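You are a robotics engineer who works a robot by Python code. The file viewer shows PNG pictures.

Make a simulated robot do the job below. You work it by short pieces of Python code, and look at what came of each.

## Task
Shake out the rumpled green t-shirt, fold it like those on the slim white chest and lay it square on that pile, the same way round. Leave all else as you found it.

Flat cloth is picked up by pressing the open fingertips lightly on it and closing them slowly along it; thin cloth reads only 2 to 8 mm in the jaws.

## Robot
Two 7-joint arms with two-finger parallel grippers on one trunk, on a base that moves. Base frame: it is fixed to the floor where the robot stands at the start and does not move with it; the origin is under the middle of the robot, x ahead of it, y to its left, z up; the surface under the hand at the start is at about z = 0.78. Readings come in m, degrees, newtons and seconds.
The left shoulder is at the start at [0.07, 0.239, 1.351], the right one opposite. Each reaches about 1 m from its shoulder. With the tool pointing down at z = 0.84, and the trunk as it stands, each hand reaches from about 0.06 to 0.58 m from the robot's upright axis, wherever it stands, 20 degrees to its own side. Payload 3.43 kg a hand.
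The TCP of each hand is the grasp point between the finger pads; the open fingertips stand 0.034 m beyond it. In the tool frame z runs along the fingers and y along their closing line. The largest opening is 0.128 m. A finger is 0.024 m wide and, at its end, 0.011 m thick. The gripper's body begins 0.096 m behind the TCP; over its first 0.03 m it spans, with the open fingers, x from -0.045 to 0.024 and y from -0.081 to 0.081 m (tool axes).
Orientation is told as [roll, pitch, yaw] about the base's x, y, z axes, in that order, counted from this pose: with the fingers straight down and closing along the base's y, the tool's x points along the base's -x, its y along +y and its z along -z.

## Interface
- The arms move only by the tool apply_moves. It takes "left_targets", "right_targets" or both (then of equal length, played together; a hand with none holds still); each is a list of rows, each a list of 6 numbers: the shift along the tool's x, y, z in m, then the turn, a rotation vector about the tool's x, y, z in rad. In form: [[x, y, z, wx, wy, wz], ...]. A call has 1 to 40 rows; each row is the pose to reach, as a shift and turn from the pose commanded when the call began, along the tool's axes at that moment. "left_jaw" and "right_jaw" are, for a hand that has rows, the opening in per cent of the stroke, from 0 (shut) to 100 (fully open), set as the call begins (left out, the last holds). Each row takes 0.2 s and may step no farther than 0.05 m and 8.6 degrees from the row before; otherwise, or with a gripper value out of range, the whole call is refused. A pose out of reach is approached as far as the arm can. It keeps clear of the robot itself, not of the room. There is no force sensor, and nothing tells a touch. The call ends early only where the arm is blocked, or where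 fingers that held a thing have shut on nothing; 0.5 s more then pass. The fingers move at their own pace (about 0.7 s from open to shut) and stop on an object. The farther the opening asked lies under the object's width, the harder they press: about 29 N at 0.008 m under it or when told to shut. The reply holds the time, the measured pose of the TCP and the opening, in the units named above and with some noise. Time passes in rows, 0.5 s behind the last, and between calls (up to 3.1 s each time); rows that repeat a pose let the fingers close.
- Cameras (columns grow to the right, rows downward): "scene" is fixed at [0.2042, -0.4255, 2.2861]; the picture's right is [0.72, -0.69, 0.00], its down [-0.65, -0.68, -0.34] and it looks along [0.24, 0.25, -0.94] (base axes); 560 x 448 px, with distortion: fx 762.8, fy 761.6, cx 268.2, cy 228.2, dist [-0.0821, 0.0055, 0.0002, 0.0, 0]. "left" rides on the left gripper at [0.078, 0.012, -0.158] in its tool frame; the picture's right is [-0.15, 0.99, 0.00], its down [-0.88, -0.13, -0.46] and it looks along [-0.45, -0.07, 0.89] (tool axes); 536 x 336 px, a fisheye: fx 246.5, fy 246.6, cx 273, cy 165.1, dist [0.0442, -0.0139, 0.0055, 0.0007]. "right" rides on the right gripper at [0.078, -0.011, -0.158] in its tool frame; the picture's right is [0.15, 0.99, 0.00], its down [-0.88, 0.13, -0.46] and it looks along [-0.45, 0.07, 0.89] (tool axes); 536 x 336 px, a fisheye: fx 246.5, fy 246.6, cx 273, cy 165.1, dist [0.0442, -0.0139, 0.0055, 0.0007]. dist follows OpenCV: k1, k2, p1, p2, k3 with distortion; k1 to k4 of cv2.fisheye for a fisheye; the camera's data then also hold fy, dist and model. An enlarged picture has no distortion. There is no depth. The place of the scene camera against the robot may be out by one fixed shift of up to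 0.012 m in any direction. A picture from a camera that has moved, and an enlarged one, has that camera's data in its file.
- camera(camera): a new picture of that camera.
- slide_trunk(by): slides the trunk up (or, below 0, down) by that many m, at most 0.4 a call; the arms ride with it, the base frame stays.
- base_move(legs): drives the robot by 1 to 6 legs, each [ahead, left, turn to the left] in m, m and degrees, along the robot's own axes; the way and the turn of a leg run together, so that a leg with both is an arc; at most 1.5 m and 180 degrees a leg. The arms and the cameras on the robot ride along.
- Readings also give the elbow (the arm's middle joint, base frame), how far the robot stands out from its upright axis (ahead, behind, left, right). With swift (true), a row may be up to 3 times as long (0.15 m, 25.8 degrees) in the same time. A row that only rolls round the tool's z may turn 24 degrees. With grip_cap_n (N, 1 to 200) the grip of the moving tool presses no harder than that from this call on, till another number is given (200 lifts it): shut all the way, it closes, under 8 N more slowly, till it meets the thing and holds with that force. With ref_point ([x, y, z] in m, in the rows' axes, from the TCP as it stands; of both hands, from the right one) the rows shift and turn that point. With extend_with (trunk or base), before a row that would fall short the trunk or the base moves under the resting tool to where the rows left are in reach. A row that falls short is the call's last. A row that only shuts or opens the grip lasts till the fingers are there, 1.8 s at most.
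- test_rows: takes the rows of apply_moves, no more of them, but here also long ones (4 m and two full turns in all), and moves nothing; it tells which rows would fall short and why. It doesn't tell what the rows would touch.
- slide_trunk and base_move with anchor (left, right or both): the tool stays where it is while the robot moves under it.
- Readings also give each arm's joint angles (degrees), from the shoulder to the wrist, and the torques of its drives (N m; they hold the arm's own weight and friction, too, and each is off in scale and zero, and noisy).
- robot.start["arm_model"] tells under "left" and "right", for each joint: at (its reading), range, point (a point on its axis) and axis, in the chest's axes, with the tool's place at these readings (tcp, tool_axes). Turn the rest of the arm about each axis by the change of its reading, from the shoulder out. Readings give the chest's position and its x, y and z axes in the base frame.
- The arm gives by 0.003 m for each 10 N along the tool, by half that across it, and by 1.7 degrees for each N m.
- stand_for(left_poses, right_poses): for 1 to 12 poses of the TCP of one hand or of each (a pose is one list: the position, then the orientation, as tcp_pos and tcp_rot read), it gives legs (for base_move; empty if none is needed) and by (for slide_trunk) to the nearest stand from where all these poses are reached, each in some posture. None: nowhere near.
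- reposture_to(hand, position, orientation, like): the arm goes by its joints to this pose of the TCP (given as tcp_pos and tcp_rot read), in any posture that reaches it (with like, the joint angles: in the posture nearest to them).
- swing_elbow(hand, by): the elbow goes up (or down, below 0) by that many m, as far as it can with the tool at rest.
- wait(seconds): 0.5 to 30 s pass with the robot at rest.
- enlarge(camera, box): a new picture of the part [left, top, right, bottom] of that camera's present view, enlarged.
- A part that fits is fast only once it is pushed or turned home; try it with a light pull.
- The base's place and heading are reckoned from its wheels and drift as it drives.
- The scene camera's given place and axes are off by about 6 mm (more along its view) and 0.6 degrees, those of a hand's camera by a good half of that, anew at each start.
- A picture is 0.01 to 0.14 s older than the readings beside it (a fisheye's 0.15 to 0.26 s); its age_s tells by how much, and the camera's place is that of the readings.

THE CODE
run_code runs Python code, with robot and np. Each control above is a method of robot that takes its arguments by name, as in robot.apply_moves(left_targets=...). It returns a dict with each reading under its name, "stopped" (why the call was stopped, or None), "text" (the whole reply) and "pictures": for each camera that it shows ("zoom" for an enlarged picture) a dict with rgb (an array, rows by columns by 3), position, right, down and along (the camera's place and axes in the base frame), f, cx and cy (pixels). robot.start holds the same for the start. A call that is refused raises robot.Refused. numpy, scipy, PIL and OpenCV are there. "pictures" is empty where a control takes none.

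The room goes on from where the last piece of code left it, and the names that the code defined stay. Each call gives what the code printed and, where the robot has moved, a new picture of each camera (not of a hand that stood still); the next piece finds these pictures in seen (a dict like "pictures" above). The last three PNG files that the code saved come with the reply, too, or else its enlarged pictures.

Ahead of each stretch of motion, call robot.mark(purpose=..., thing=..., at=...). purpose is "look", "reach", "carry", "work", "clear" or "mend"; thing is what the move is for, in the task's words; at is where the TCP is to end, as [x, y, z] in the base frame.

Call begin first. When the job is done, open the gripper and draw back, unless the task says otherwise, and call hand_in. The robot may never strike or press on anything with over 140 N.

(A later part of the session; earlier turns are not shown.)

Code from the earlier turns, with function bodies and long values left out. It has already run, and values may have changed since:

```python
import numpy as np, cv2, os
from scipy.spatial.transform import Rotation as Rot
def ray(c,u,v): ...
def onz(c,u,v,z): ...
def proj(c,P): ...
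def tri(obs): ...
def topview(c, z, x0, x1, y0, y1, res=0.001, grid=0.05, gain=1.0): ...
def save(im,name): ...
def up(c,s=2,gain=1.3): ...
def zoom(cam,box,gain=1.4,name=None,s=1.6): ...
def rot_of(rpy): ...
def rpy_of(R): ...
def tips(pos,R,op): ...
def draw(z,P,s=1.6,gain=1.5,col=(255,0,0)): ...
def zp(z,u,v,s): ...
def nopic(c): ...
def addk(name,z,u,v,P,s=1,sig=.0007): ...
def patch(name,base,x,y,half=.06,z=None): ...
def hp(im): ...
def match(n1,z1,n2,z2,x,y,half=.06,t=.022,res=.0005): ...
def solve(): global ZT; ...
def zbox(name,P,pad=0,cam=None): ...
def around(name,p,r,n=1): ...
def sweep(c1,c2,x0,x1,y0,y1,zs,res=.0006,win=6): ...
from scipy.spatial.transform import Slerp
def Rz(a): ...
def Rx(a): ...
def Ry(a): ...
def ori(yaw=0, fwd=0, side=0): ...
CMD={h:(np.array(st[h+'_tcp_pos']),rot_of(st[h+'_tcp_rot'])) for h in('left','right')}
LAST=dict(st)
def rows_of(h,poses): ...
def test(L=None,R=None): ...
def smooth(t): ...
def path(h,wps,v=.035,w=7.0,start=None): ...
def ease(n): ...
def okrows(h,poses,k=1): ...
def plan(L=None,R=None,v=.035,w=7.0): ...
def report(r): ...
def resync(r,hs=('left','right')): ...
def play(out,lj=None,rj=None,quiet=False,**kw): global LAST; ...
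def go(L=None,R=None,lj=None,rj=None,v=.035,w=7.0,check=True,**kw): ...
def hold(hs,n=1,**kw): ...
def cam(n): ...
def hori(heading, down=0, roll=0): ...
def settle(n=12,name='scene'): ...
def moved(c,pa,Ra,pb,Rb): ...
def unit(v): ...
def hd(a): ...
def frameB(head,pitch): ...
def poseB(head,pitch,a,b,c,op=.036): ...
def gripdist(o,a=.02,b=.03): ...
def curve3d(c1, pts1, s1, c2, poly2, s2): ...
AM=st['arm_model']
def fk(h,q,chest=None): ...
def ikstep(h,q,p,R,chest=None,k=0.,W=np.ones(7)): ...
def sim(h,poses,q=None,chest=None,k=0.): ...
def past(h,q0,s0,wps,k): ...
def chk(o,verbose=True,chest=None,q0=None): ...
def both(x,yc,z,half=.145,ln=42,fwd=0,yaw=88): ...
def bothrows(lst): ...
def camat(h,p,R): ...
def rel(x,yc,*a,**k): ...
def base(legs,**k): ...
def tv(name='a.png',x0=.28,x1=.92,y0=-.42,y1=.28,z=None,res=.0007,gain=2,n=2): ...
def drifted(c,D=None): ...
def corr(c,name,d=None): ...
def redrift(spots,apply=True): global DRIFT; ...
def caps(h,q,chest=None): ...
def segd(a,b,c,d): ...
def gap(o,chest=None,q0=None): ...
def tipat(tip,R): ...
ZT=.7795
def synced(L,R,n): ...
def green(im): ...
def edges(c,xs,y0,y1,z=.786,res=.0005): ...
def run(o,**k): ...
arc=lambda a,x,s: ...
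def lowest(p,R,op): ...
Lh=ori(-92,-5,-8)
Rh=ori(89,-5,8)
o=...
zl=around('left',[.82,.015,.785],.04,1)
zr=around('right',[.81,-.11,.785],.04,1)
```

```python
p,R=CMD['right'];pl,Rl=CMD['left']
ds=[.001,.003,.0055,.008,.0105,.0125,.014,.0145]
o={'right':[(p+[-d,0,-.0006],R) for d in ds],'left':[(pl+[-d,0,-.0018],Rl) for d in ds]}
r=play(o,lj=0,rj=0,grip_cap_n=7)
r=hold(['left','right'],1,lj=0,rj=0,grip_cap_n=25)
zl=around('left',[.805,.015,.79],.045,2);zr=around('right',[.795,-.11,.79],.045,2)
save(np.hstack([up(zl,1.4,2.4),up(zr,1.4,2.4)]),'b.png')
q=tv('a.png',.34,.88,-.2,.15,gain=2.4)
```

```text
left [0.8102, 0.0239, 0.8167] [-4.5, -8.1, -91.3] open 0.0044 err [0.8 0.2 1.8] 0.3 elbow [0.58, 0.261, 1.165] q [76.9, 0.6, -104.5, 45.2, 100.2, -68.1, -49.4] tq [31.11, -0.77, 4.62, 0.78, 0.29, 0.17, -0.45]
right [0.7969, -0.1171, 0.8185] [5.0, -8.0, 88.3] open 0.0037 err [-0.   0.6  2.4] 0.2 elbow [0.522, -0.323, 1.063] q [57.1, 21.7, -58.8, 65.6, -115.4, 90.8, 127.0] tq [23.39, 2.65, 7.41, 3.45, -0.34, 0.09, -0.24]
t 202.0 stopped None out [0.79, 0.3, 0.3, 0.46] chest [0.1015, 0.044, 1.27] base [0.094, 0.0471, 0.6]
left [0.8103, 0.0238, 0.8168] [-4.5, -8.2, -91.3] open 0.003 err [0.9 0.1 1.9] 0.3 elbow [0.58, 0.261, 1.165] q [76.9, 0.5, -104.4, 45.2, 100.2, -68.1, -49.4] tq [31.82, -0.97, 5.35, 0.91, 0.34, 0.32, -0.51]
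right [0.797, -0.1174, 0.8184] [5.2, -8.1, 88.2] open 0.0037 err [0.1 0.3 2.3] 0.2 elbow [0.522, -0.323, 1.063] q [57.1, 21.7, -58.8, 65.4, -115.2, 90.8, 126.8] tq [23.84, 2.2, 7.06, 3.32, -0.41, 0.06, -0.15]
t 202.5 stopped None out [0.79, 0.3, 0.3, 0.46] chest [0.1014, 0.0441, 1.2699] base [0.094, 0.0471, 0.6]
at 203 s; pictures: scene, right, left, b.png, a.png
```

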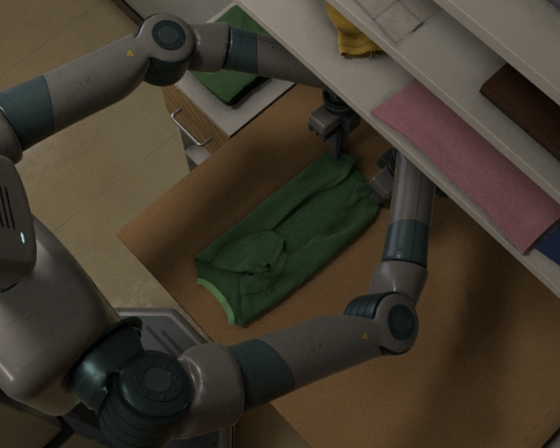

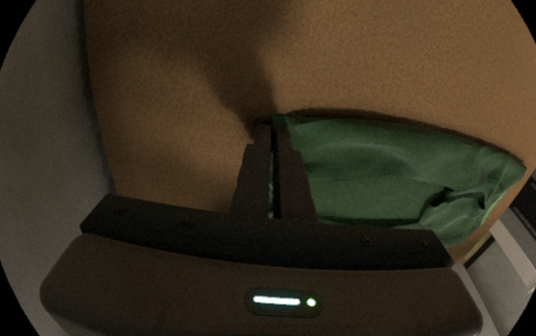

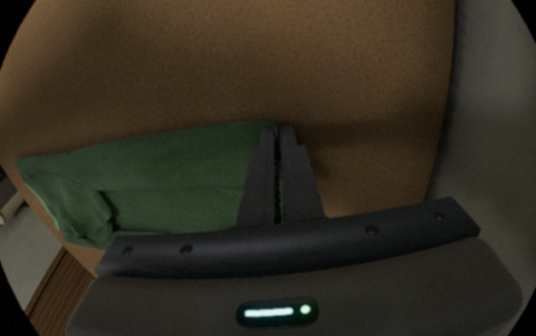

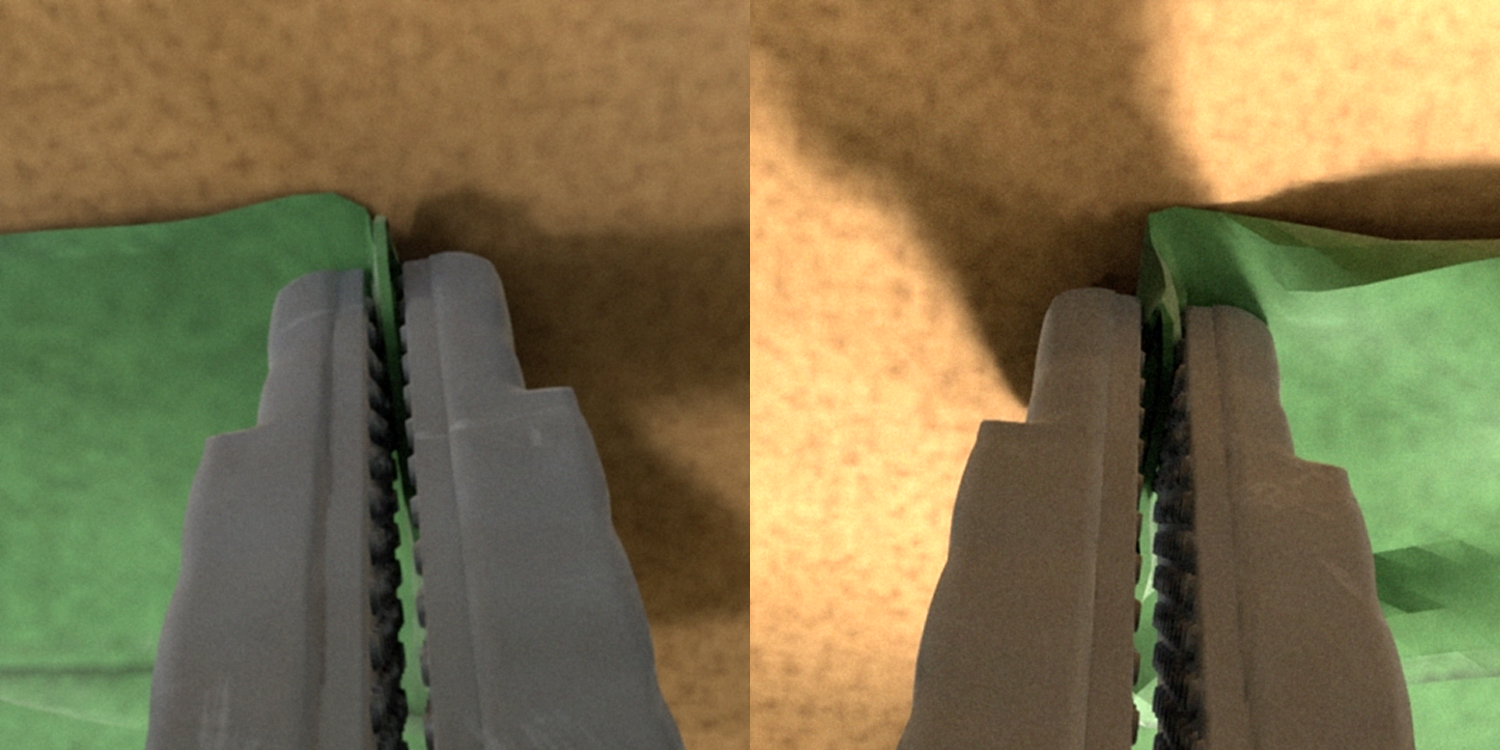

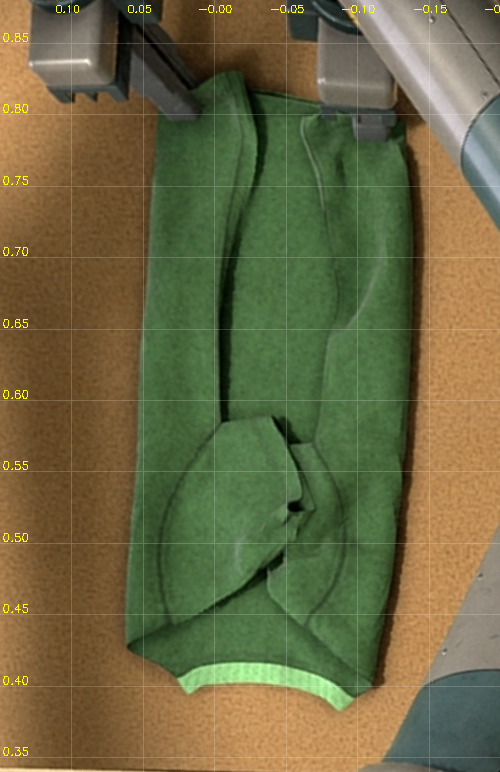

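```python
def pair(x,z,fwd,ln=8,half=.066,yl=-92,yr=88):
    yc=-.036-(x-.606)*.056;dx=.0037
    return tipat([x+dx,yc+half,z],ori(yl,fwd,-ln)),tipat([x-dx,yc-half,z],ori(yr,fwd,ln))
A1=[pair(.775,.82,-2),pair(.72,.87,4),pair(.655,.92,10,10)]
A2=[pair(.56,.918,17,12),pair(.485,.88,23,14),pair(.44,.832,27,15),pair(.426,.808,28,15)]
o1=synced([a[0] for a in A1],[a[1] for a in A1],9);q0=chk(o1);print(gap(o1))
sv=dict(CMD);CMD.update(left=o1['left'][-1],right=o1['right'][-1])
for dz in(.1,.17):
    ch=np.array(LAST['chest position'])+[0,0,dz]
    qq={h:q0[h] for h in q0}
    for k in np.linspace(0,1,6)[1:]:
        qq={h:ikstep(h,qq[h],*CMD[h],np.array(LAST['chest position'])+[0,0,dz*k])[0] for h in qq}
    o2=synced([a[0] for a in A2],[a[1] for a in A2],12);print(dz);chk(o2,chest=ch,q0=qq);print(gap(o2,ch,qq))
CMD.update(sv)
```

```text
left n 9 elbow y 0.266 0.392 xmax 0.59 zmin 1.17 end [0.58 0.39 1.29] wrist [0.61 0.07 1.18] q [  95.   18. -111.  109.   77.  -61.    2.] margin [ 75.  25.  36.  35.  64.  47. 124.] err 0.0
right n 9 elbow y -0.434 -0.322 xmax 0.52 zmin 1.06 end [ 0.46 -0.43  1.07] wrist [ 0.61 -0.15  1.18] q [  52.   37.  -54.  119. -118.   99.  158.] margin [113.  44.  88.  25.  46.  16.  14.] err 0.0
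[0.07 0.07 0.07 0.07 0.07 0.07 0.07 0.08 0.08]
0.1
left n 12 elbow y 0.355 0.389 xmax 0.58 zmin 1.14 end [0.52 0.36 1.14] wrist [0.31 0.11 1.04] q [  59.   13. -132.  128.    5.  -87.   42.] margin [ 85.  36.  15.  12. 102.  28. 130.] err 0.0
right n 12 elbow y -0.485 -0.235 xmax 0.41 zmin 0.98 end [-0.03 -0.24  0.99] wrist [ 0.3  -0.18  1.04] q [ -32.    6.   -7.  135. -164.   74.   97.] margin [29. 29. 81.  0.  0.  2.  5.] err 0.1201
[0.08 0.09 0.09 0.09 0.1  0.1  0.22 0.09 0.1  0.1  0.1  0.1 ]
0.17
left n 12 elbow y 0.37 0.386 xmax 0.58 zmin 1.16 end [0.48 0.37 1.16] wrist [0.31 0.11 1.04] q [  52.   15. -131.  117.   -1.  -79.   39.] margin [ 91.  38.  16.  21. 108.  36. 133.] err 0.0
right n 12 elbow y -0.475 -0.066 xmax 0.39 zmin 1.05 end [-0.02 -0.07  1.08] wrist [ 0.3  -0.17  1.04] q [ -32.  -18.   10.  124. -164.   68.   65.] margin [28.  5. 81.  1.  0. 24.  9.] err 0.3292
[0.08 0.09 0.09 0.09 0.1  0.18 0.2  0.1  0.1  0.1  0.1  0.1 ]
at 203 s; pictures: none, as the robot has not moved
```

```python
A1=[pair(.778,.818,-2),pair(.745,.855,4),pair(.715,.882,10,10)]
o1=synced([a[0] for a in A1],[a[1] for a in A1],8)
robot.mark(purpose='work',thing='green t-shirt: fold the hem up to the shoulders',at=[.41,-.095,.84])
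r=run(o1)
zl=around('left',[.70,-.02,.84],.12,1);zr=around('right',[.70,-.06,.84],.12,1)
save(np.hstack([up(zl,1.4,2.4),up(zr,1.4,2.4)]),'b.png')
zs=around('scene',[.66,-.04,.83],.17,2);save(up(zs,1.6,2.6),'a.png')
```

```text
left n 8 elbow y 0.269 0.375 xmax 0.59 zmin 1.17 end [0.59 0.38 1.26] wrist [0.67 0.07 1.14] q [  90.   16. -111.   96.   79.  -58.   -9.] margin [ 80.  25.  36.  46.  64.  47. 125.] err 0.0
right n 8 elbow y -0.416 -0.323 xmax 0.52 zmin 1.06 end [ 0.47 -0.42  1.06] wrist [ 0.67 -0.16  1.14] q [  52.   35.  -56.  106. -120.   93.  149.] margin [113.  44.  88.  38.  44.  21.  23.] err 0.0
gap 0.07
left [0.713, 0.0298, 0.9143] [10.5, -9.6, -93.7] open 0.003 err [ 0.1 -0.  -0.7] 0.1 elbow [0.584, 0.375, 1.27] q [91.7, 15.7, -112.0, 96.9, 79.1, -57.0, -7.7] tq [32.06, 0.54, 8.98, 0.84, 0.06, 0.32, -0.41]
right [0.7051, -0.1138, 0.915] [-9.8, -10.2, 89.9] open 0.0037 err [-0.4  0.2  0. ] 0.1 elbow [0.468, -0.419, 1.06] q [51.8, 35.6, -55.2, 108.0, -120.4, 93.7, 149.6] tq [22.17, 3.93, 9.93, 4.99, -0.27, -0.08, -0.18]
t 204.9 stopped None out [0.67, 0.3, 0.4, 0.55] chest [0.1021, 0.0439, 1.2699] base [0.0941, 0.0471, 0.6]
at 205 s; pictures: scene, right, left, b.png, a.png
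```

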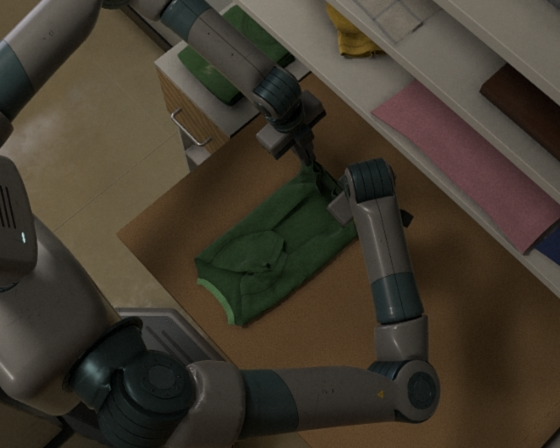

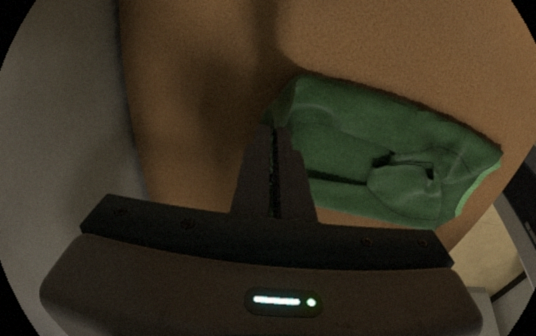

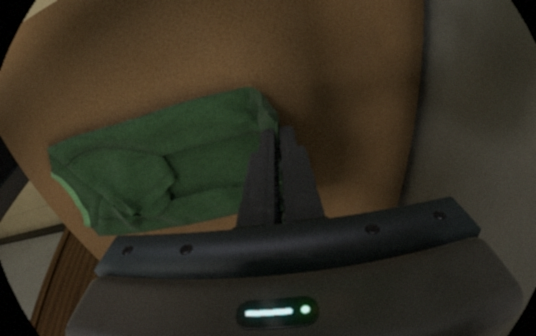

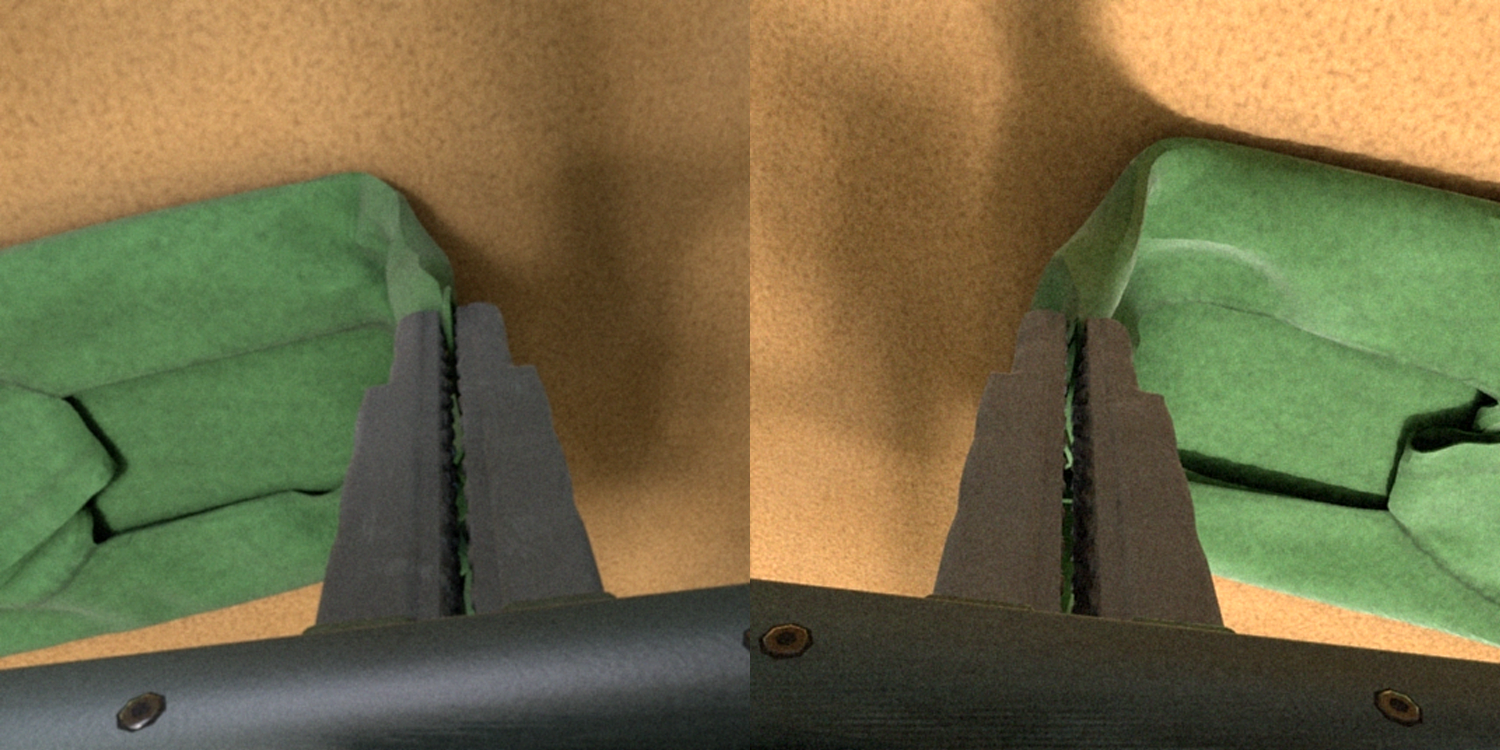

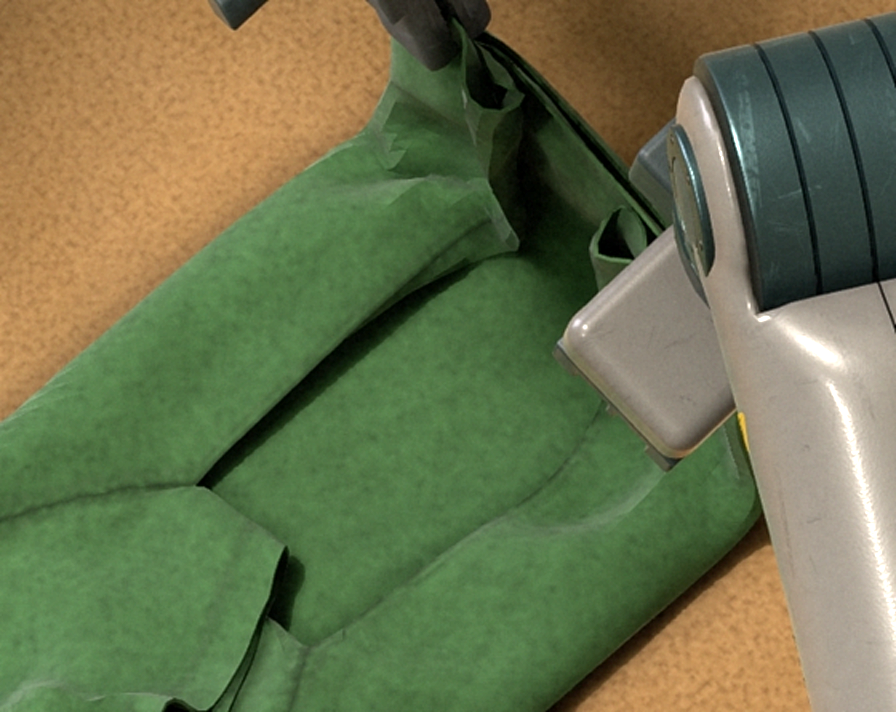

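```python
sv=dict(CMD);dB=np.array([-.25,.014,0])
for h in CMD:CMD[h]=(CMD[h][0]+dB,CMD[h][1])
ch=np.array(LAST['chest position'])+dB
for f,ln,yr in[(25,12,86),(25,20,84),(15,15,86)]:
    A2=[pair(.445,.85,18,ln,yr=yr),pair(.43,.822,f,ln,yr=yr),pair(.426,.808,f,ln,yr=yr)]
    o2=synced([a[0] for a in A2],[a[1] for a in A2],8);chk(o2,chest=ch);print(gap(o2,ch))
CMD.update(sv)
```

```text
left n 8 elbow y 0.391 0.399 xmax 0.34 zmin 1.2 end [0.33 0.4  1.2 ] wrist [0.32 0.1  1.05] q [  83.   17. -118.  109.   41.  -59.   18.] margin [ 79.  39.  29.  34.  89.  56. 154.] err 0.0
right n 8 elbow y -0.437 -0.409 xmax 0.21 zmin 1.01 end [ 0.14 -0.44  1.01] wrist [ 0.31 -0.15  1.05] q [  37.   40.  -59.  119. -144.   78.  155.] margin [103.  59.  88.  25.  20.  24.  17.] err 0.0
[0.08 0.09 0.09 0.09 0.09 0.09 0.09 0.09]
left n 8 elbow y 0.4 0.441 xmax 0.33 zmin 1.18 end [0.31 0.44 1.18] wrist [0.32 0.13 1.04] q [  78.   23. -114.  110.   37.  -52.   14.] margin [ 80.  41.  33.  33.  89.  61. 158.] err 0.0
right n 8 elbow y -0.454 -0.413 xmax 0.2 zmin 1.0 end [ 0.11 -0.45  1.  ] wrist [ 0.32 -0.18  1.04] q [  33.   43.  -53.  117. -137.   69.  150.] margin [99. 59. 92. 26. 27. 25. 22.] err 0.0
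[0.09 0.1  0.1  0.1  0.1  0.1  0.1  0.1 ]
left n 8 elbow y 0.394 0.413 xmax 0.34 zmin 1.21 end [0.33 0.41 1.21] wrist [0.36 0.11 1.06] q [  84.   19. -116.  104.   58.  -50.    6.] margin [ 79.  40.  31.  38.  89.  60. 166.] err 0.0
right n 8 elbow y -0.433 -0.411 xmax 0.21 zmin 1.02 end [ 0.15 -0.43  1.02] wrist [ 0.35 -0.16  1.06] q [  40.   39.  -56.  112. -129.   80.  150.] margin [106.  59.  91.  30.  35.  24.  21.] err 0.0
[0.09 0.1  0.1  0.1  0.1  0.1  0.1  0.1 ]
at 205 s; pictures: none, as the robot has not moved
```

```python
r=base([[-.25,.014,0]])
A2=[pair(.448,.85,18,12,yr=86),pair(.434,.822,25,12,yr=86),pair(.431,.81,26,12,yr=86)]
o2=synced([a[0] for a in A2],[a[1] for a in A2],7)
r=run(o2)
cl=cam('left');cr=cam('right');q=tv(None,.34,.68,-.2,.15)
save(np.hstack([topview(c,.79,.34,.68,-.18,.13,.0005,.02,g) for c,g in((q,2.2),(cl,2),(cr,2))]),'a.png')
```

```text
left [0.4626, 0.0399, 0.9138] [10.5, -9.6, -93.9] open 0.003 err [0. 0. 0.] 0.0 elbow [0.334, 0.386, 1.27] q [91.6, 15.6, -112.0, 96.8, 79.1, -57.0, -7.7] tq [31.35, 1.37, 9.39, 1.06, 0.09, 0.47, -0.44]
right [0.4542, -0.1038, 0.9146] [-9.8, -10.2, 89.7] open 0.0037 err [0. 0. 0.] 0.0 elbow [0.216, -0.408, 1.06] q [51.8, 35.6, -55.2, 108.0, -120.4, 93.7, 149.5] tq [22.04, 3.58, 9.87, 4.73, -0.15, -0.06, -0.12]
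t 207.4 stopped None out [0.67, 0.3, 0.4, 0.55] chest [-0.1483, 0.0561, 1.2698] base [-0.1527, 0.0602, 0.5]
left n 7 elbow y 0.389 0.398 xmax 0.34 zmin 1.2 end [0.33 0.4  1.2 ] wrist [0.32 0.1  1.05] q [  83.   17. -118.  109.   40.  -59.   19.] margin [ 79.  39.  29.  35.  90.  56. 153.] err 0.0
right n 7 elbow y -0.437 -0.412 xmax 0.21 zmin 1.01 end [ 0.14 -0.44  1.01] wrist [ 0.31 -0.15  1.05] q [  37.   40.  -59.  118. -145.   78.  155.] margin [103.  59.  88.  26.  19.  24.  17.] err 0.0
gap 0.08
left [0.4197, 0.0473, 0.84] [26.6, -10.0, -97.2] open 0.003 err [-0.4  0.4  0.1] 0.3 elbow [0.326, 0.4, 1.202] q [82.7, 17.3, -117.6, 109.8, 40.1, -59.5, 18.2] tq [28.97, 0.22, 7.59, 3.17, -0.12, 0.26, -0.59]
right [0.4122, -0.0995, 0.8401] [-25.8, -12.6, 91.7] open 0.0037 err [-0.5 -0.2  0.2] 0.1 elbow [0.137, -0.437, 1.004] q [36.6, 40.4, -57.8, 119.5, -144.9, 78.5, 155.4] tq [17.41, 5.74, 8.48, 5.54, -0.5, -0.25, -0.11]
t 209.6 stopped None out [0.6, 0.3, 0.41, 0.58] chest [-0.1495, 0.0562, 1.2693] base [-0.1526, 0.0602, 0.5]
at 210 s; pictures: scene, right, left, a.png
```

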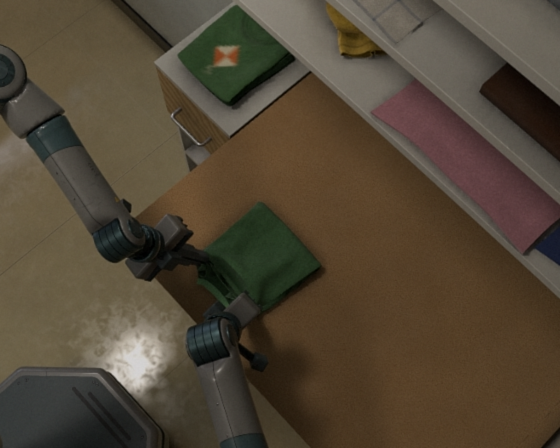

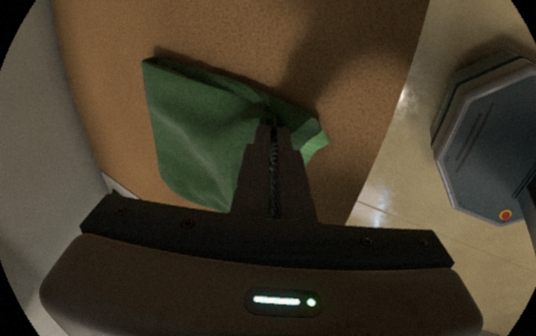

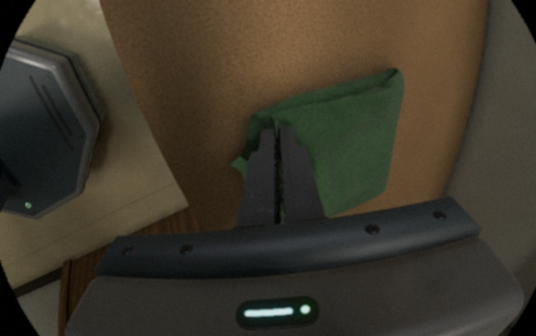

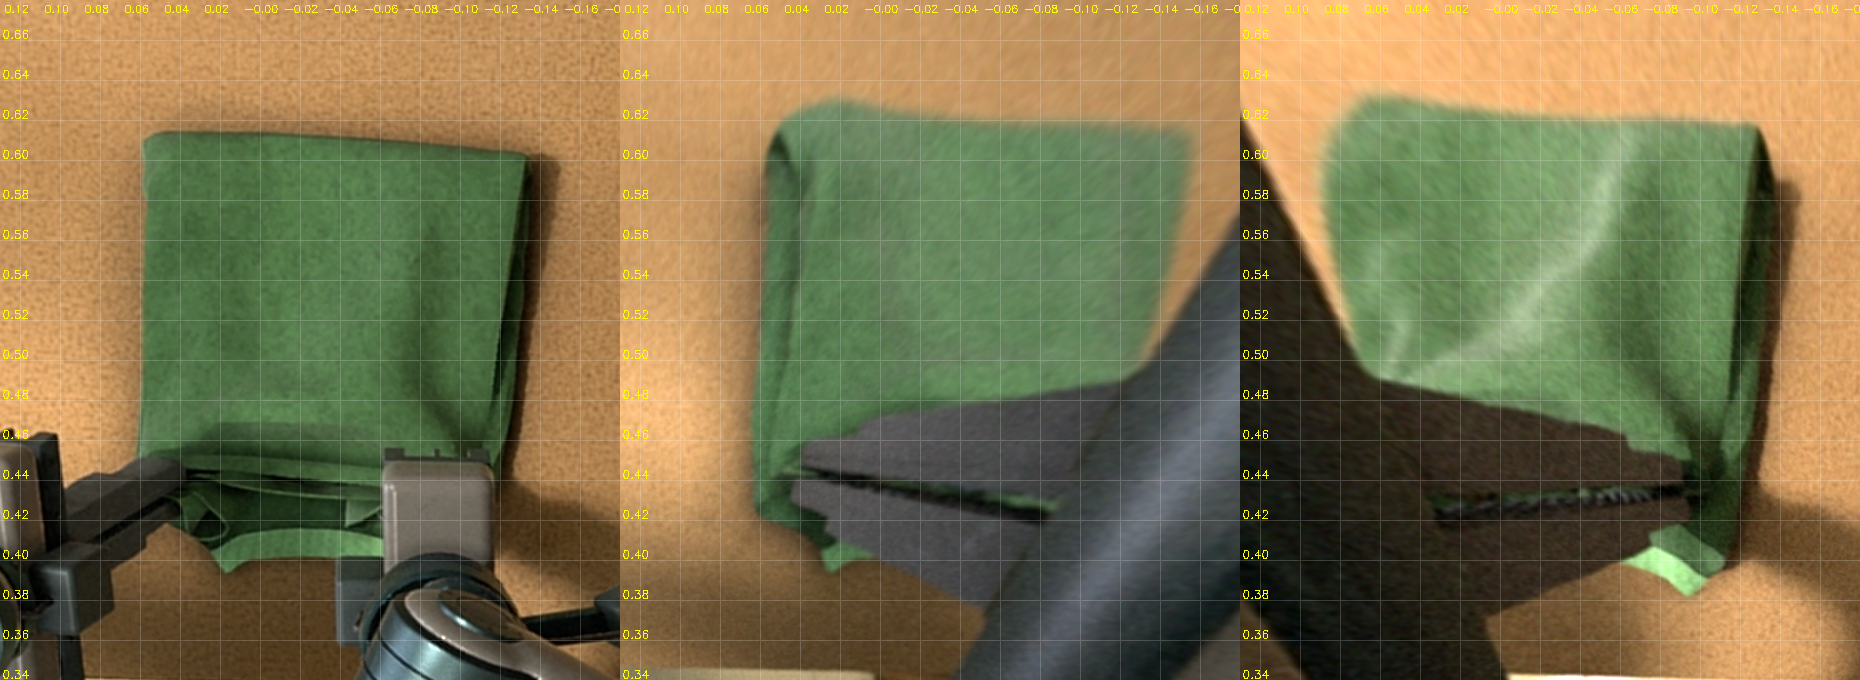

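```python
q=tv('a.png',x0=.33,x1=.68,y0=-.22,y1=.14,z=ZT+.018,res=.0005,gain=2)
cl=cam('left');cr=cam('right')
save(up(cl,1.8,1.5),'l.png');save(up(cr,1.8,1.5),'r.png')
print(LAST['text'])
```

```text
clock: 209.6
left_tcp_pos: [0.4197, 0.0473, 0.84]
left_tcp_rot: [26.6, -10.0, -97.2]
left_opening: 0.003
left_joint angles: [82.7, 17.3, -117.6, 109.8, 40.1, -59.5, 18.2]
left_joint torques: [28.97, 0.22, 7.59, 3.17, -0.12, 0.26, -0.59]
left_elbow: [0.326, 0.4, 1.202]
right_tcp_pos: [0.4122, -0.0995, 0.8401]
right_tcp_rot: [-25.8, -12.6, 91.7]
right_opening: 0.0037
right_joint angles: [36.6, 40.4, -57.8, 119.5, -144.9, 78.5, 155.4]
right_joint torques: [17.41, 5.74, 8.48, 5.54, -0.5, -0.25, -0.11]
right_elbow: [0.137, -0.437, 1.004]
left joints allow a turn about the tool's z of: [220.0, -240.0]
right joints allow a turn about the tool's z of: [60.0, -360.0]
trunk travel left (down, up): [-0.75, 0.19]
robot x, y, heading: [-0.1526, 0.0602, 0.5]
stands out: [0.6, 0.3, 0.41, 0.58]
chest position: [-0.1495, 0.0562, 1.2693]
chest axes: [[1.0, 0.0063, -0.004], [-0.0063, 1.0, 0.0008], [0.004, -0.0007, 1.0]]
at 210 s; pictures: a.png, l.png, r.png
```

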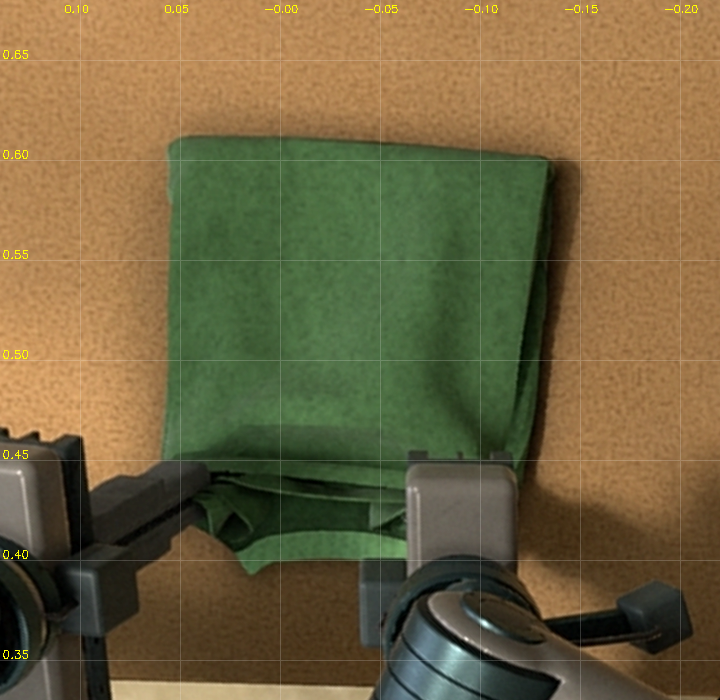

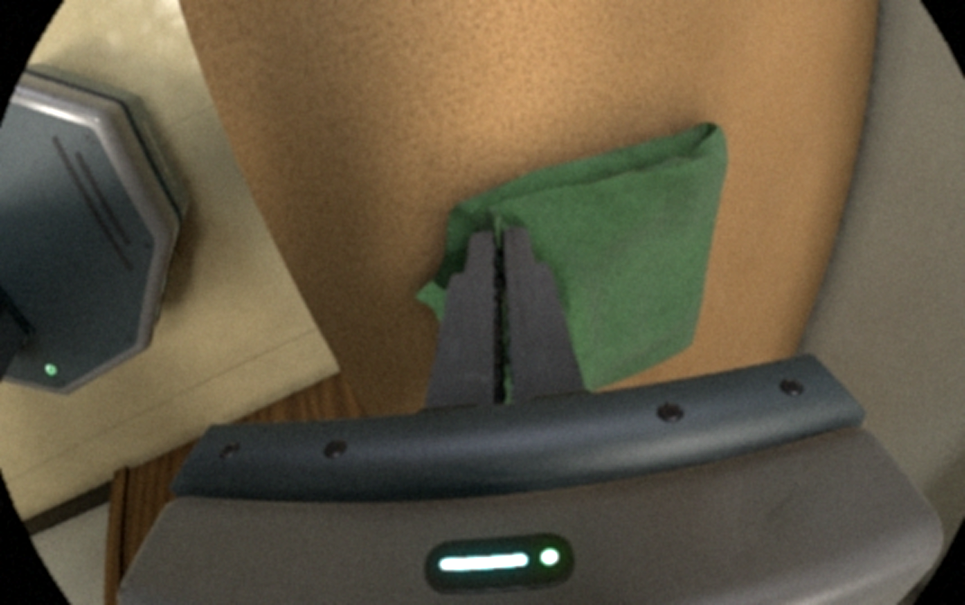

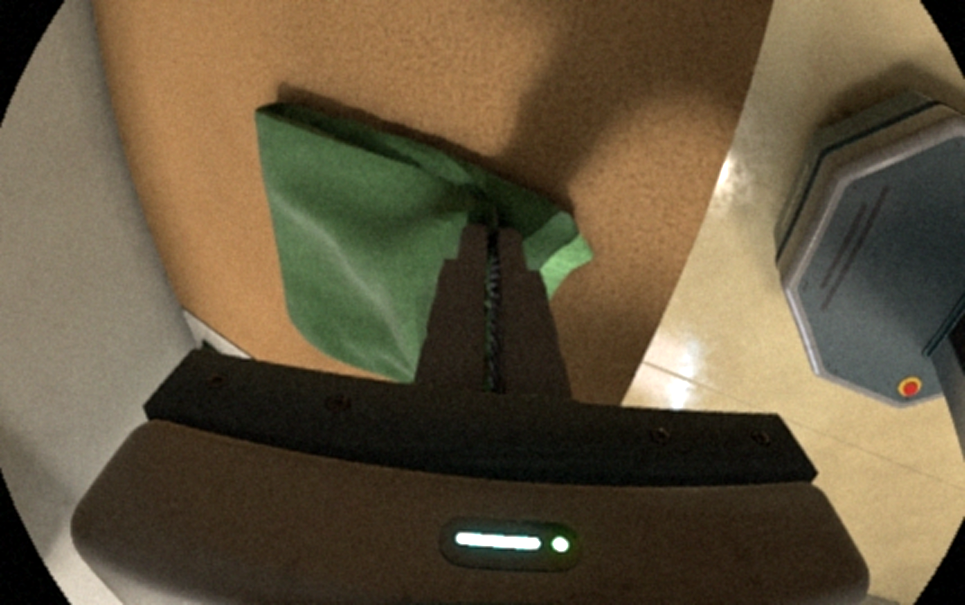

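```python
print({h:np.array(AM[h]['range']).round().tolist() for h in ('left','right')})
```

```text
{'left': [[-66.0, 170.0], [-23.0, 147.0], [-147.0, 147.0], [2.0, 144.0], [-164.0, 164.0], [-115.0, 115.0], [-172.0, 172.0]], 'right': [[-66.0, 170.0], [-23.0, 147.0], [-147.0, 147.0], [2.0, 144.0], [-164.0, 164.0], [-115.0, 115.0], [-172.0, 172.0]]}
at 210 s; pictures: none, as the robot has not moved
```

```python
def pr(xc,yc,z,fwd,ln=8,half=.06,ang=-3.2):
    a=np.radians(ang);ey=np.array([-np.sin(a),np.cos(a),0]);c=np.array([xc,yc,z]);Z=Rz(ang)
    return tipat(c+half*ey,Z@ori(-90,fwd,-ln)),tipat(c-half*ey,Z@ori(90,fwd,ln))
def seg(a,b,n=10):
    sl=Slerp([0,1],Rot.from_matrix([a[1],b[1]]))
    return [(a[0]+(b[0]-a[0])*s,sl(s).as_matrix()) for s in np.linspace(0,1,n+1)[1:]]
def chain(start,ws,n=10):
    o={'left':[],'right':[]};cur=start
    for w in ws:
        o['left']+=seg(cur[0],w[0],n);o['right']+=seg(cur[1],w[1],n);cur=w
    return o
def sh(w,d): return tuple((p+np.array(d),R) for p,R in w)
ch0=np.array(LAST['chest position'])
for fw,ln,dx in[(-15,10,.22),(-25,10,.23)]:
    print('==',fw,ln,dx)
    w0=(CMD['left'],CMD['right']);w1=pr(.595-dx,-.036,.87,fw,ln)
    o=chain(w0,[w1]);q=chk(o);print(gap(o).min())
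    ch=ch0+[dx,0,0];w1=sh(w1,[dx,0,0]);w2=pr(.585,-.036,.785,fw,ln)
    o=chain(w1,[w2]);q2=chk(o,chest=ch,q0=q);print(gap(o,ch,q).min())
    w3=pr(.56,-.036,.88,10,ln);w4=pr(.60,-.036,1.06,45,ln)
    o=chain(w2,[w3,w4]);q3=chk(o,chest=ch,q0=q2);print(gap(o,ch,q2).min())
    ch=ch+[0,.33,0];w4=sh(w4,[0,.33,0])
    w5=pr(.92,.35,1.05,60,ln,ang=-.5);w6=pr(.83,.35,.93,60,ln,ang=-.5);w7=pr(.73,.35,.845,60,ln,ang=-.5);w8=pr(.66,.35,.88,60,ln,ang=-.5)
    o=chain(w4,[w5]);q4=chk(o,chest=ch,q0=q3);print(gap(o,ch,q3).min())
    o=chain(w5,[w6,w7,w8]);q5=chk(o,chest=ch,q0=q4);print(gap(o,ch,q4).min())
```

```text
== -15 10 0.22
left n 10 elbow y 0.365 0.395 xmax 0.34 zmin 1.21 end [0.34 0.36 1.24] wrist [0.45 0.07 1.13] q [  88.   13. -109.   88.  107.  -66.  -24.] margin [ 81.  36.  29.  36.  57.  49. 148.] err 0.0
right n 10 elbow y -0.433 -0.393 xmax 0.22 zmin 1.01 end [ 0.22 -0.39  1.05] wrist [ 0.44 -0.15  1.13] q [  51.   33.  -54.  101. -101.  105.  153.] margin [105.  56.  89.  27.  25.  10.  18.] err 0.0
0.07
left n 10 elbow y 0.352 0.364 xmax 0.56 zmin 1.19 end [0.55 0.35 1.19] wrist [0.66 0.07 1.04] q [  81.   11. -113.   84.  103.  -61.  -25.] margin [ 83.  34.  34.  56.  57.  49. 147.] err 0.0
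right n 10 elbow y -0.393 -0.39 xmax 0.44 zmin 1.02 end [ 0.41 -0.39  1.02] wrist [ 0.65 -0.15  1.04] q [  45.   33.  -57.   97. -108.   98.  148.] margin [111.  56.  90.  44.  56.  11.  20.] err 0.0
0.07
left n 20 elbow y 0.358 0.375 xmax 0.56 zmin 1.2 end [0.54 0.36 1.4 ] wrist [0.42 0.08 1.25] q [ 109.   12. -113.  136.   45.  -80.   37.] margin [ 61.  35.  30.   8.  64.  35. 135.] err 0.0
right n 20 elbow y -0.442 -0.397 xmax 0.44 zmin 1.02 end [ 0.44 -0.43  1.1 ] wrist [ 0.44 -0.13  1.25] q [  57.   39.  -55.  144. -141.  108.  169.] margin [110.  57.  90.   0.  23.   7.   2.] err 0.035
0.07
left n 10 elbow y 0.703 0.738 xmax 0.55 zmin 1.33 end [0.55 0.73 1.33] wrist [0.69 0.46 1.18] q [ 101.   17. -121.   91.   28.  -49.   18.] margin [ 61.  37.  26.  11. 122.  37. 138.] err 0.0
right n 10 elbow y -0.101 -0.017 xmax 0.49 zmin 1.09 end [ 0.49 -0.02  1.1 ] wrist [0.69 0.24 1.18] q [  62.   26.  -60.   95. -159.   65.  146.] margin [108.  49.  87.   0.   5.  10.   6.] err 0.0064
0.07
left n 30 elbow y 0.729 0.74 xmax 0.55 zmin 1.17 end [0.54 0.74 1.17] wrist [0.43 0.46 1.01] q [  79.   18. -126.  124.   -1.  -89.   34.] margin [ 70.  41.  21.  20. 138.  26. 137.] err 0.0
right n 30 elbow y -0.099 -0.02 xmax 0.49 zmin 1.07 end [ 0.42 -0.1   1.07] wrist [0.47 0.23 1.07] q [  53.   40.  -83.  129. -164.   79.  172.] margin [98. 50. 60. 15.  0. 36.  0.] err 0.088
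0.07
== -25 10 0.23
left n 10 elbow y 0.349 0.394 xmax 0.34 zmin 1.22 end [0.34 0.35 1.22] wrist [0.48 0.06 1.11] q [  85.   11. -108.   79.  117.  -73.  -31.] margin [ 81.  34.  29.  36.  47.  42. 141.] err 0.0
right n 10 elbow y -0.433 -0.378 xmax 0.23 zmin 1.01 end [ 0.23 -0.38  1.05] wrist [ 0.47 -0.15  1.11] q [ 52.  31. -55.  93. -95. 109. 151.] margin [105.  54.  89.  27.  26.   6.  18.] err 0.0
0.07
left n 10 elbow y 0.336 0.348 xmax 0.57 zmin 1.17 end [0.56 0.34 1.17] wrist [0.7  0.06 1.03] q [  78.    9. -111.   74.  113.  -69.  -34.] margin [ 86.  32.  36.  65.  48.  42. 138.] err 0.0
right n 10 elbow y -0.378 -0.373 xmax 0.46 zmin 1.02 end [ 0.44 -0.37  1.02] wrist [ 0.69 -0.15  1.03] q [  47.   30.  -58.   88. -101.  102.  145.] margin [113.  53.  89.  52.  63.   7.  21.] err 0.0
0.07
left n 20 elbow y 0.346 0.371 xmax 0.57 zmin 1.18 end [0.55 0.35 1.41] wrist [0.42 0.08 1.25] q [ 111.   11. -114.  138.   45.  -80.   40.] margin [ 59.  34.  28.   6.  54.  35. 132.] err 0.0
right n 20 elbow y -0.444 -0.384 xmax 0.45 zmin 1.02 end [ 0.45 -0.43  1.1 ] wrist [ 0.45 -0.13  1.25] q [  58.   39.  -56.  144. -140.  109.  170.] margin [110.  55.  90.   0.  24.   6.   1.] err 0.0448
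0.07
left n 10 elbow y 0.695 0.734 xmax 0.56 zmin 1.34 end [0.56 0.73 1.34] wrist [0.69 0.46 1.18] q [ 102.   17. -123.   93.   27.  -50.   21.] margin [ 60.  36.  24.  10. 121.  37. 135.] err 0.0
right n 10 elbow y -0.1 -0.022 xmax 0.5 zmin 1.09 end [ 0.5  -0.02  1.1 ] wrist [0.69 0.24 1.18] q [  62.   27.  -61.   97. -160.   66.  148.] margin [108.  50.  86.   0.   4.   9.   5.] err 0.0164
0.07
left n 30 elbow y 0.728 0.735 xmax 0.56 zmin 1.17 end [0.55 0.73 1.18] wrist [0.43 0.46 1.01] q [  80.   17. -128.  125.   -1.  -91.   37.] margin [ 69.  40.  18.  19. 139.  24. 135.] err 0.0
right n 30 elbow y -0.1 -0.026 xmax 0.5 zmin 1.06 end [ 0.43 -0.1   1.06] wrist [0.47 0.23 1.07] q [  53.   40.  -83.  130. -164.   80.  172.] margin [101.  51.  61.  14.   0.  35.   0.] err 0.0906
0.07
at 210 s; pictures: none, as the robot has not moved
```

```python
def marg(o,ch,q0):
    res={};out=[]
    for h in o:
        E,Qs,er=sim(h,o[h],q0[h],ch);rg=np.array(AM[h]['range'])
        mg=np.minimum(Qs-rg[:,0],rg[:,1]-Qs).min(0);res[h]=Qs[-1]
        out.append('%s m%.0f(j%d) e%.3f Ez%.2f Ex%.2f Ey%.2f'%(h[0],mg.min(),mg.argmin()+1,er.max(),E[:,2].max(),E[:,0].max(),E[:,1].min() if h=='right' else E[:,1].max()))
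    return res,' | '.join(out)
qn={h:LAST[h+'_joint angles'] for h in('left','right')}
for dx in(.10,.13):
  for dy in(0,):
    print('== dx',dx)
    fw,ln=-15,10
    w0=(CMD['left'],CMD['right']);w1=pr(.40,-.036,.87,fw,ln)
    q,s=marg(chain(w0,[w1]),ch0,qn);print('rel',s)
    ch=ch0+[dx,dy,0];w1=sh(w1,[dx,dy,0]);w2=pr(.595,-.036,.83,fw,ln);w2b=pr(.585,-.036,.785,fw,ln)
    q2,s=marg(chain(w1,[w2,w2b]),ch,q);print('pinch',s,q2['left'].round(),q2['right'].round())
    for fl in(45,60):
        w3=pr(.59,-.036,.88,5,ln);w4=pr(.76,-.036,1.06,fl,ln)
        q3,s=marg(chain(w2b,[w3,w4]),ch,q2);print(' lift',fl,s,q3['right'].round())
        for ddx,yb in[(0,.30),(0,.36),(0,.44),(-.03,.36),(.03,.36)]:
            d=np.array([ddx,yb-ch[1],0]);ch2=ch+d
            w5=pr(.92,.35,1.05,fl,ln,ang=-.5);w6=pr(.83,.35,.96,fl,ln,ang=-.5);w7=pr(.73,.35,.845,fl,ln,ang=-.5);w8=pr(.68,.35,.88,fl,ln,ang=-.5)
            q5,s=marg(chain(sh(w4,d),[w5,w6,w7,w8],5),ch2,q3);print('   lay',ddx,yb,s,q5['right'].round())
cs=cam('scene');save(up(cs,1.8,1.5),'s.png')
```

```text
== dx 0.1
rel l m29(j3) e0.000 Ez1.25 Ex0.34 Ey0.39 | r m10(j6) e0.000 Ez1.06 Ex0.23 Ey-0.43
pinch l m25(j2) e0.000 Ez1.24 Ex0.44 Ey0.35 | r m11(j6) e0.000 Ez1.07 Ex0.37 Ey-0.38 [  77.    2. -108.   50.  111.  -72.  -49.] [  55.   23.  -58.   68. -108.   96.  131.]
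 lift 45 l m27(j2) e0.000 Ez1.36 Ex0.44 Ey0.36 | r m19(j6) e0.000 Ez1.13 Ex0.37 Ey-0.39 [  65.   31.  -55.   98. -141.   79.  142.]
   lay 0 0.3 l m25(j3) e0.000 Ez1.35 Ex0.44 Ey0.74 | r m0(j5) e0.000 Ez1.19 Ex0.44 Ey-0.10 [  50.   19.  -66.  100. -164.   75.  155.]
   lay 0 0.36 l m26(j3) e0.000 Ez1.35 Ex0.44 Ey0.74 | r m3(j5) e0.000 Ez1.18 Ex0.44 Ey-0.05 [  48.   26.  -63.  103. -161.   72.  152.]
   lay 0 0.44 l m20(j2) e0.000 Ez1.35 Ex0.44 Ey0.74 | r m8(j5) e0.000 Ez1.18 Ex0.43 Ey-0.02 [  45.   35.  -59.  106. -156.   67.  147.]
   lay -0.03 0.36 l m22(j4) e0.000 Ez1.35 Ex0.41 Ey0.73 | r m5(j5) e0.000 Ez1.21 Ex0.41 Ey-0.05 [  50.   25.  -62.   97. -159.   69.  150.]
   lay 0.03 0.36 l m27(j3) e0.000 Ez1.35 Ex0.47 Ey0.75 | r m1(j5) e0.000 Ez1.17 Ex0.46 Ey-0.05 [  46.   28.  -63.  109. -163.   75.  154.]
 lift 60 l m27(j2) e0.000 Ez1.34 Ex0.44 Ey0.38 | r m5(j5) e0.000 Ez1.09 Ex0.36 Ey-0.40 [  58.   34.  -57.  106. -159.   71.  148.]
   lay 0 0.3 l m23(j3) e0.000 Ez1.32 Ex0.43 Ey0.75 | r m0(j5) e0.058 Ez1.15 Ex0.42 Ey-0.12 [  62.   24.  -87.  101. -164.   68.  172.]
   lay 0 0.36 l m25(j3) e0.000 Ez1.32 Ex0.44 Ey0.75 | r m0(j5) e0.055 Ez1.14 Ex0.42 Ey-0.07 [  62.   32.  -87.  105. -164.   64.  172.]
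   lay 0 0.44 l m25(j2) e0.000 Ez1.32 Ex0.44 Ey0.75 | r m0(j5) e0.172 Ez1.13 Ex0.40 Ey-0.00 [  15.   10.  -12.  108. -164.   60.   99.]
   lay -0.03 0.36 l m22(j3) e0.000 Ez1.32 Ex0.41 Ey0.74 | r m0(j5) e0.048 Ez1.15 Ex0.40 Ey-0.07 [  63.   30.  -87.  100. -164.   60.  172.]
   lay 0.03 0.36 l m27(j3) e0.000 Ez1.32 Ex0.47 Ey0.75 | r m0(j5) e0.062 Ez1.12 Ex0.44 Ey-0.08 [  60.   33.  -86.  110. -164.   67.  172.]
== dx 0.13
rel l m29(j3) e0.000 Ez1.25 Ex0.34 Ey0.39 | r m10(j6) e0.000 Ez1.06 Ex0.23 Ey-0.43
pinch l m29(j2) e0.000 Ez1.24 Ex0.47 Ey0.35 | r m11(j6) e0.000 Ez1.06 Ex0.38 Ey-0.38 [  78.    6. -109.   61.  109.  -69.  -42.] [  52.   26.  -58.   76. -108.   97.  136.]
 lift 45 l m30(j2) e0.000 Ez1.36 Ex0.47 Ey0.38 | r m18(j6) e0.000 Ez1.12 Ex0.39 Ey-0.40 [  63.   33.  -55.  105. -142.   82.  145.]
   lay 0 0.3 l m26(j3) e0.000 Ez1.36 Ex0.46 Ey0.75 | r m1(j5) e0.000 Ez1.17 Ex0.46 Ey-0.11 [  53.   22.  -74.  105. -163.   77.  163.]
   lay 0 0.36 l m27(j3) e0.000 Ez1.36 Ex0.47 Ey0.75 | r m1(j5) e0.000 Ez1.17 Ex0.46 Ey-0.06 [  46.   28.  -63.  109. -163.   76.  154.]
   lay 0 0.44 l m25(j2) e0.000 Ez1.36 Ex0.47 Ey0.75 | r m6(j5) e0.000 Ez1.16 Ex0.44 Ey-0.03 [  43.   37.  -59.  111. -158.   70.  150.]
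   lay -0.03 0.36 l m25(j3) e0.000 Ez1.36 Ex0.44 Ey0.74 | r m3(j5) e0.000 Ez1.18 Ex0.44 Ey-0.06 [  47.   26.  -62.  103. -161.   72.  152.]
   lay 0.03 0.36 l m28(j3) e0.000 Ez1.36 Ex0.49 Ey0.76 | r m0(j5) e0.000 Ez1.15 Ex0.48 Ey-0.07 [  46.   29.  -66.  114. -164.   78.  158.]
 lift 60 l m30(j3) e0.000 Ez1.34 Ex0.47 Ey0.38 | r m4(j5) e0.000 Ez1.09 Ex0.37 Ey-0.41 [  57.   35.  -57.  112. -160.   74.  150.]
   lay 0 0.3 l m25(j3) e0.000 Ez1.33 Ex0.46 Ey0.75 | r m0(j5) e0.065 Ez1.14 Ex0.45 Ey-0.13 [  61.   25.  -87.  107. -164.   72.  172.]
   lay 0 0.36 l m26(j3) e0.000 Ez1.33 Ex0.47 Ey0.75 | r m0(j5) e0.062 Ez1.12 Ex0.44 Ey-0.08 [  60.   33.  -86.  110. -164.   67.  172.]
   lay 0 0.44 l m26(j3) e0.000 Ez1.33 Ex0.47 Ey0.76 | r m0(j5) e0.427 Ez1.12 Ex0.42 Ey-0.02 [  11.    7.   -8.  113. -164.   62.   95.]
   lay -0.03 0.36 l m25(j3) e0.000 Ez1.33 Ex0.44 Ey0.75 | r m0(j5) e0.055 Ez1.14 Ex0.42 Ey-0.08 [  62.   32.  -87.  105. -164.   64.  172.]
   lay 0.03 0.36 l m26(j3) e0.000 Ez1.33 Ex0.49 Ey0.75 | r m0(j5) e0.070 Ez1.14 Ex0.46 Ey-0.09 [  58.   34.  -85.  115. -164.   71.  172.]
at 210 s; pictures: s.png
```

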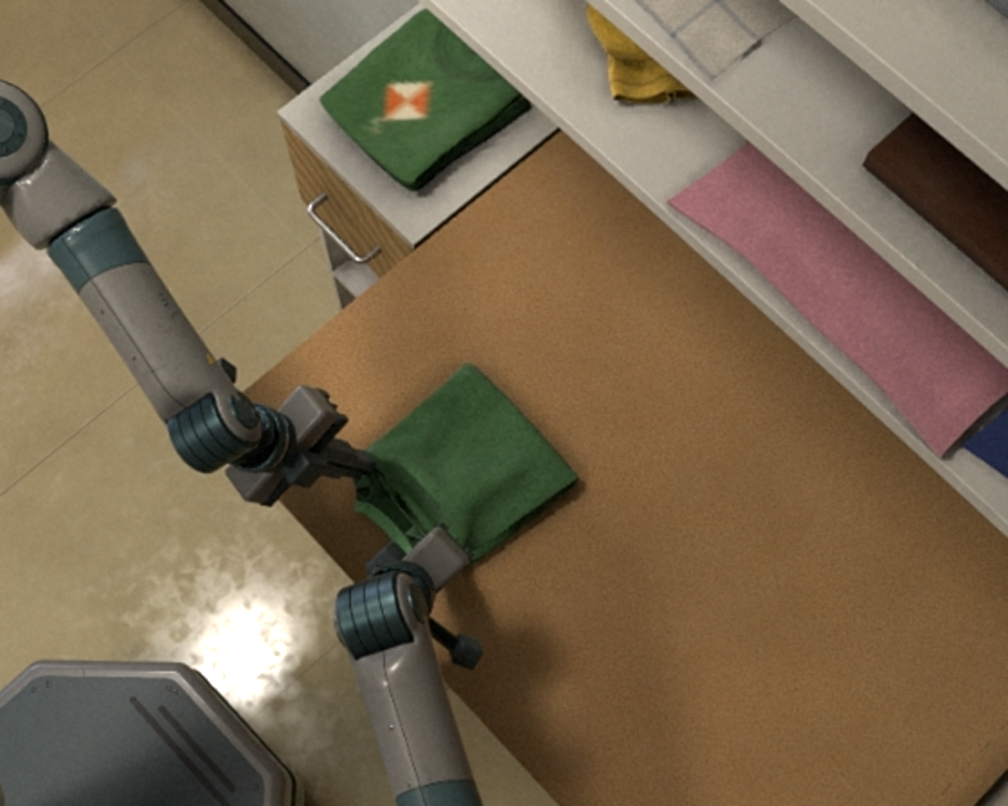

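```python
robot.mark(purpose='clear',thing='green t-shirt',at=[.385,-.026,.885])
def hp(dx,z,f): return tipat([.4347+dx,.040-dx*.056*-1*-1*-1*0,z],ori(-92,f,-12)),tipat([.4273+dx,-.092,z],ori(86,f,12))
W=[hp(-.008,.814,26),hp(-.022,.823,25),hp(-.036,.838,22),hp(-.040,.86,17)]
o=synced([w[0] for w in W],[w[1] for w in W],8)
w0=hp(-.001,.811,26)
o={'left':[w0[0]]*2+o['left'],'right':[w0[1]]*2+o['right']}
run(o,lj=.016,rj=.016)
q=tv('a.png',x0=.33,x1=.68,y0=-.22,y1=.14,z=ZT+.018,res=.0005,gain=2)
```

```text
left n 10 elbow y 0.398 0.406 xmax 0.33 zmin 1.2 end [0.33 0.41 1.25] wrist [0.32 0.1  1.11] q [  89.   19. -115.  114.   57.  -59.   14.] margin [ 81.  40.  29.  29. 107.  53. 152.] err 0.0
right n 10 elbow y -0.443 -0.436 xmax 0.16 zmin 1.0 end [ 0.16 -0.44  1.03] wrist [ 0.31 -0.15  1.11] q [  42.   40.  -55.  124. -131.   90.  158.] margin [103.  63.  89.  20.  19.  25.  14.] err 0.0
gap 0.09
left [0.3854, 0.0476, 0.8915] [17.6, -10.9, -95.5] open 0.0159 err [ 0.4  0.5 -0.3] 0.1 elbow [0.328, 0.409, 1.245] q [88.3, 18.8, -114.2, 114.8, 56.2, -60.2, 14.0] tq [29.78, 1.65, 8.58, 2.18, 0.02, 0.36, -0.52]
right [0.3771, -0.099, 0.8927] [-16.8, -12.7, 89.5] open 0.0159 err [-0.5  0.1  0.9] 0.3 elbow [0.159, -0.44, 1.027] q [41.6, 40.8, -55.1, 125.1, -131.5, 90.2, 159.2] tq [16.48, 6.22, 9.08, 5.02, -0.31, -0.26, -0.17]
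t 213.0 stopped None out [0.58, 0.3, 0.42, 0.58] chest [-0.1495, 0.0563, 1.2702] base [-0.1526, 0.0602, 0.5]
at 213 s; pictures: scene, right, left, a.png
```

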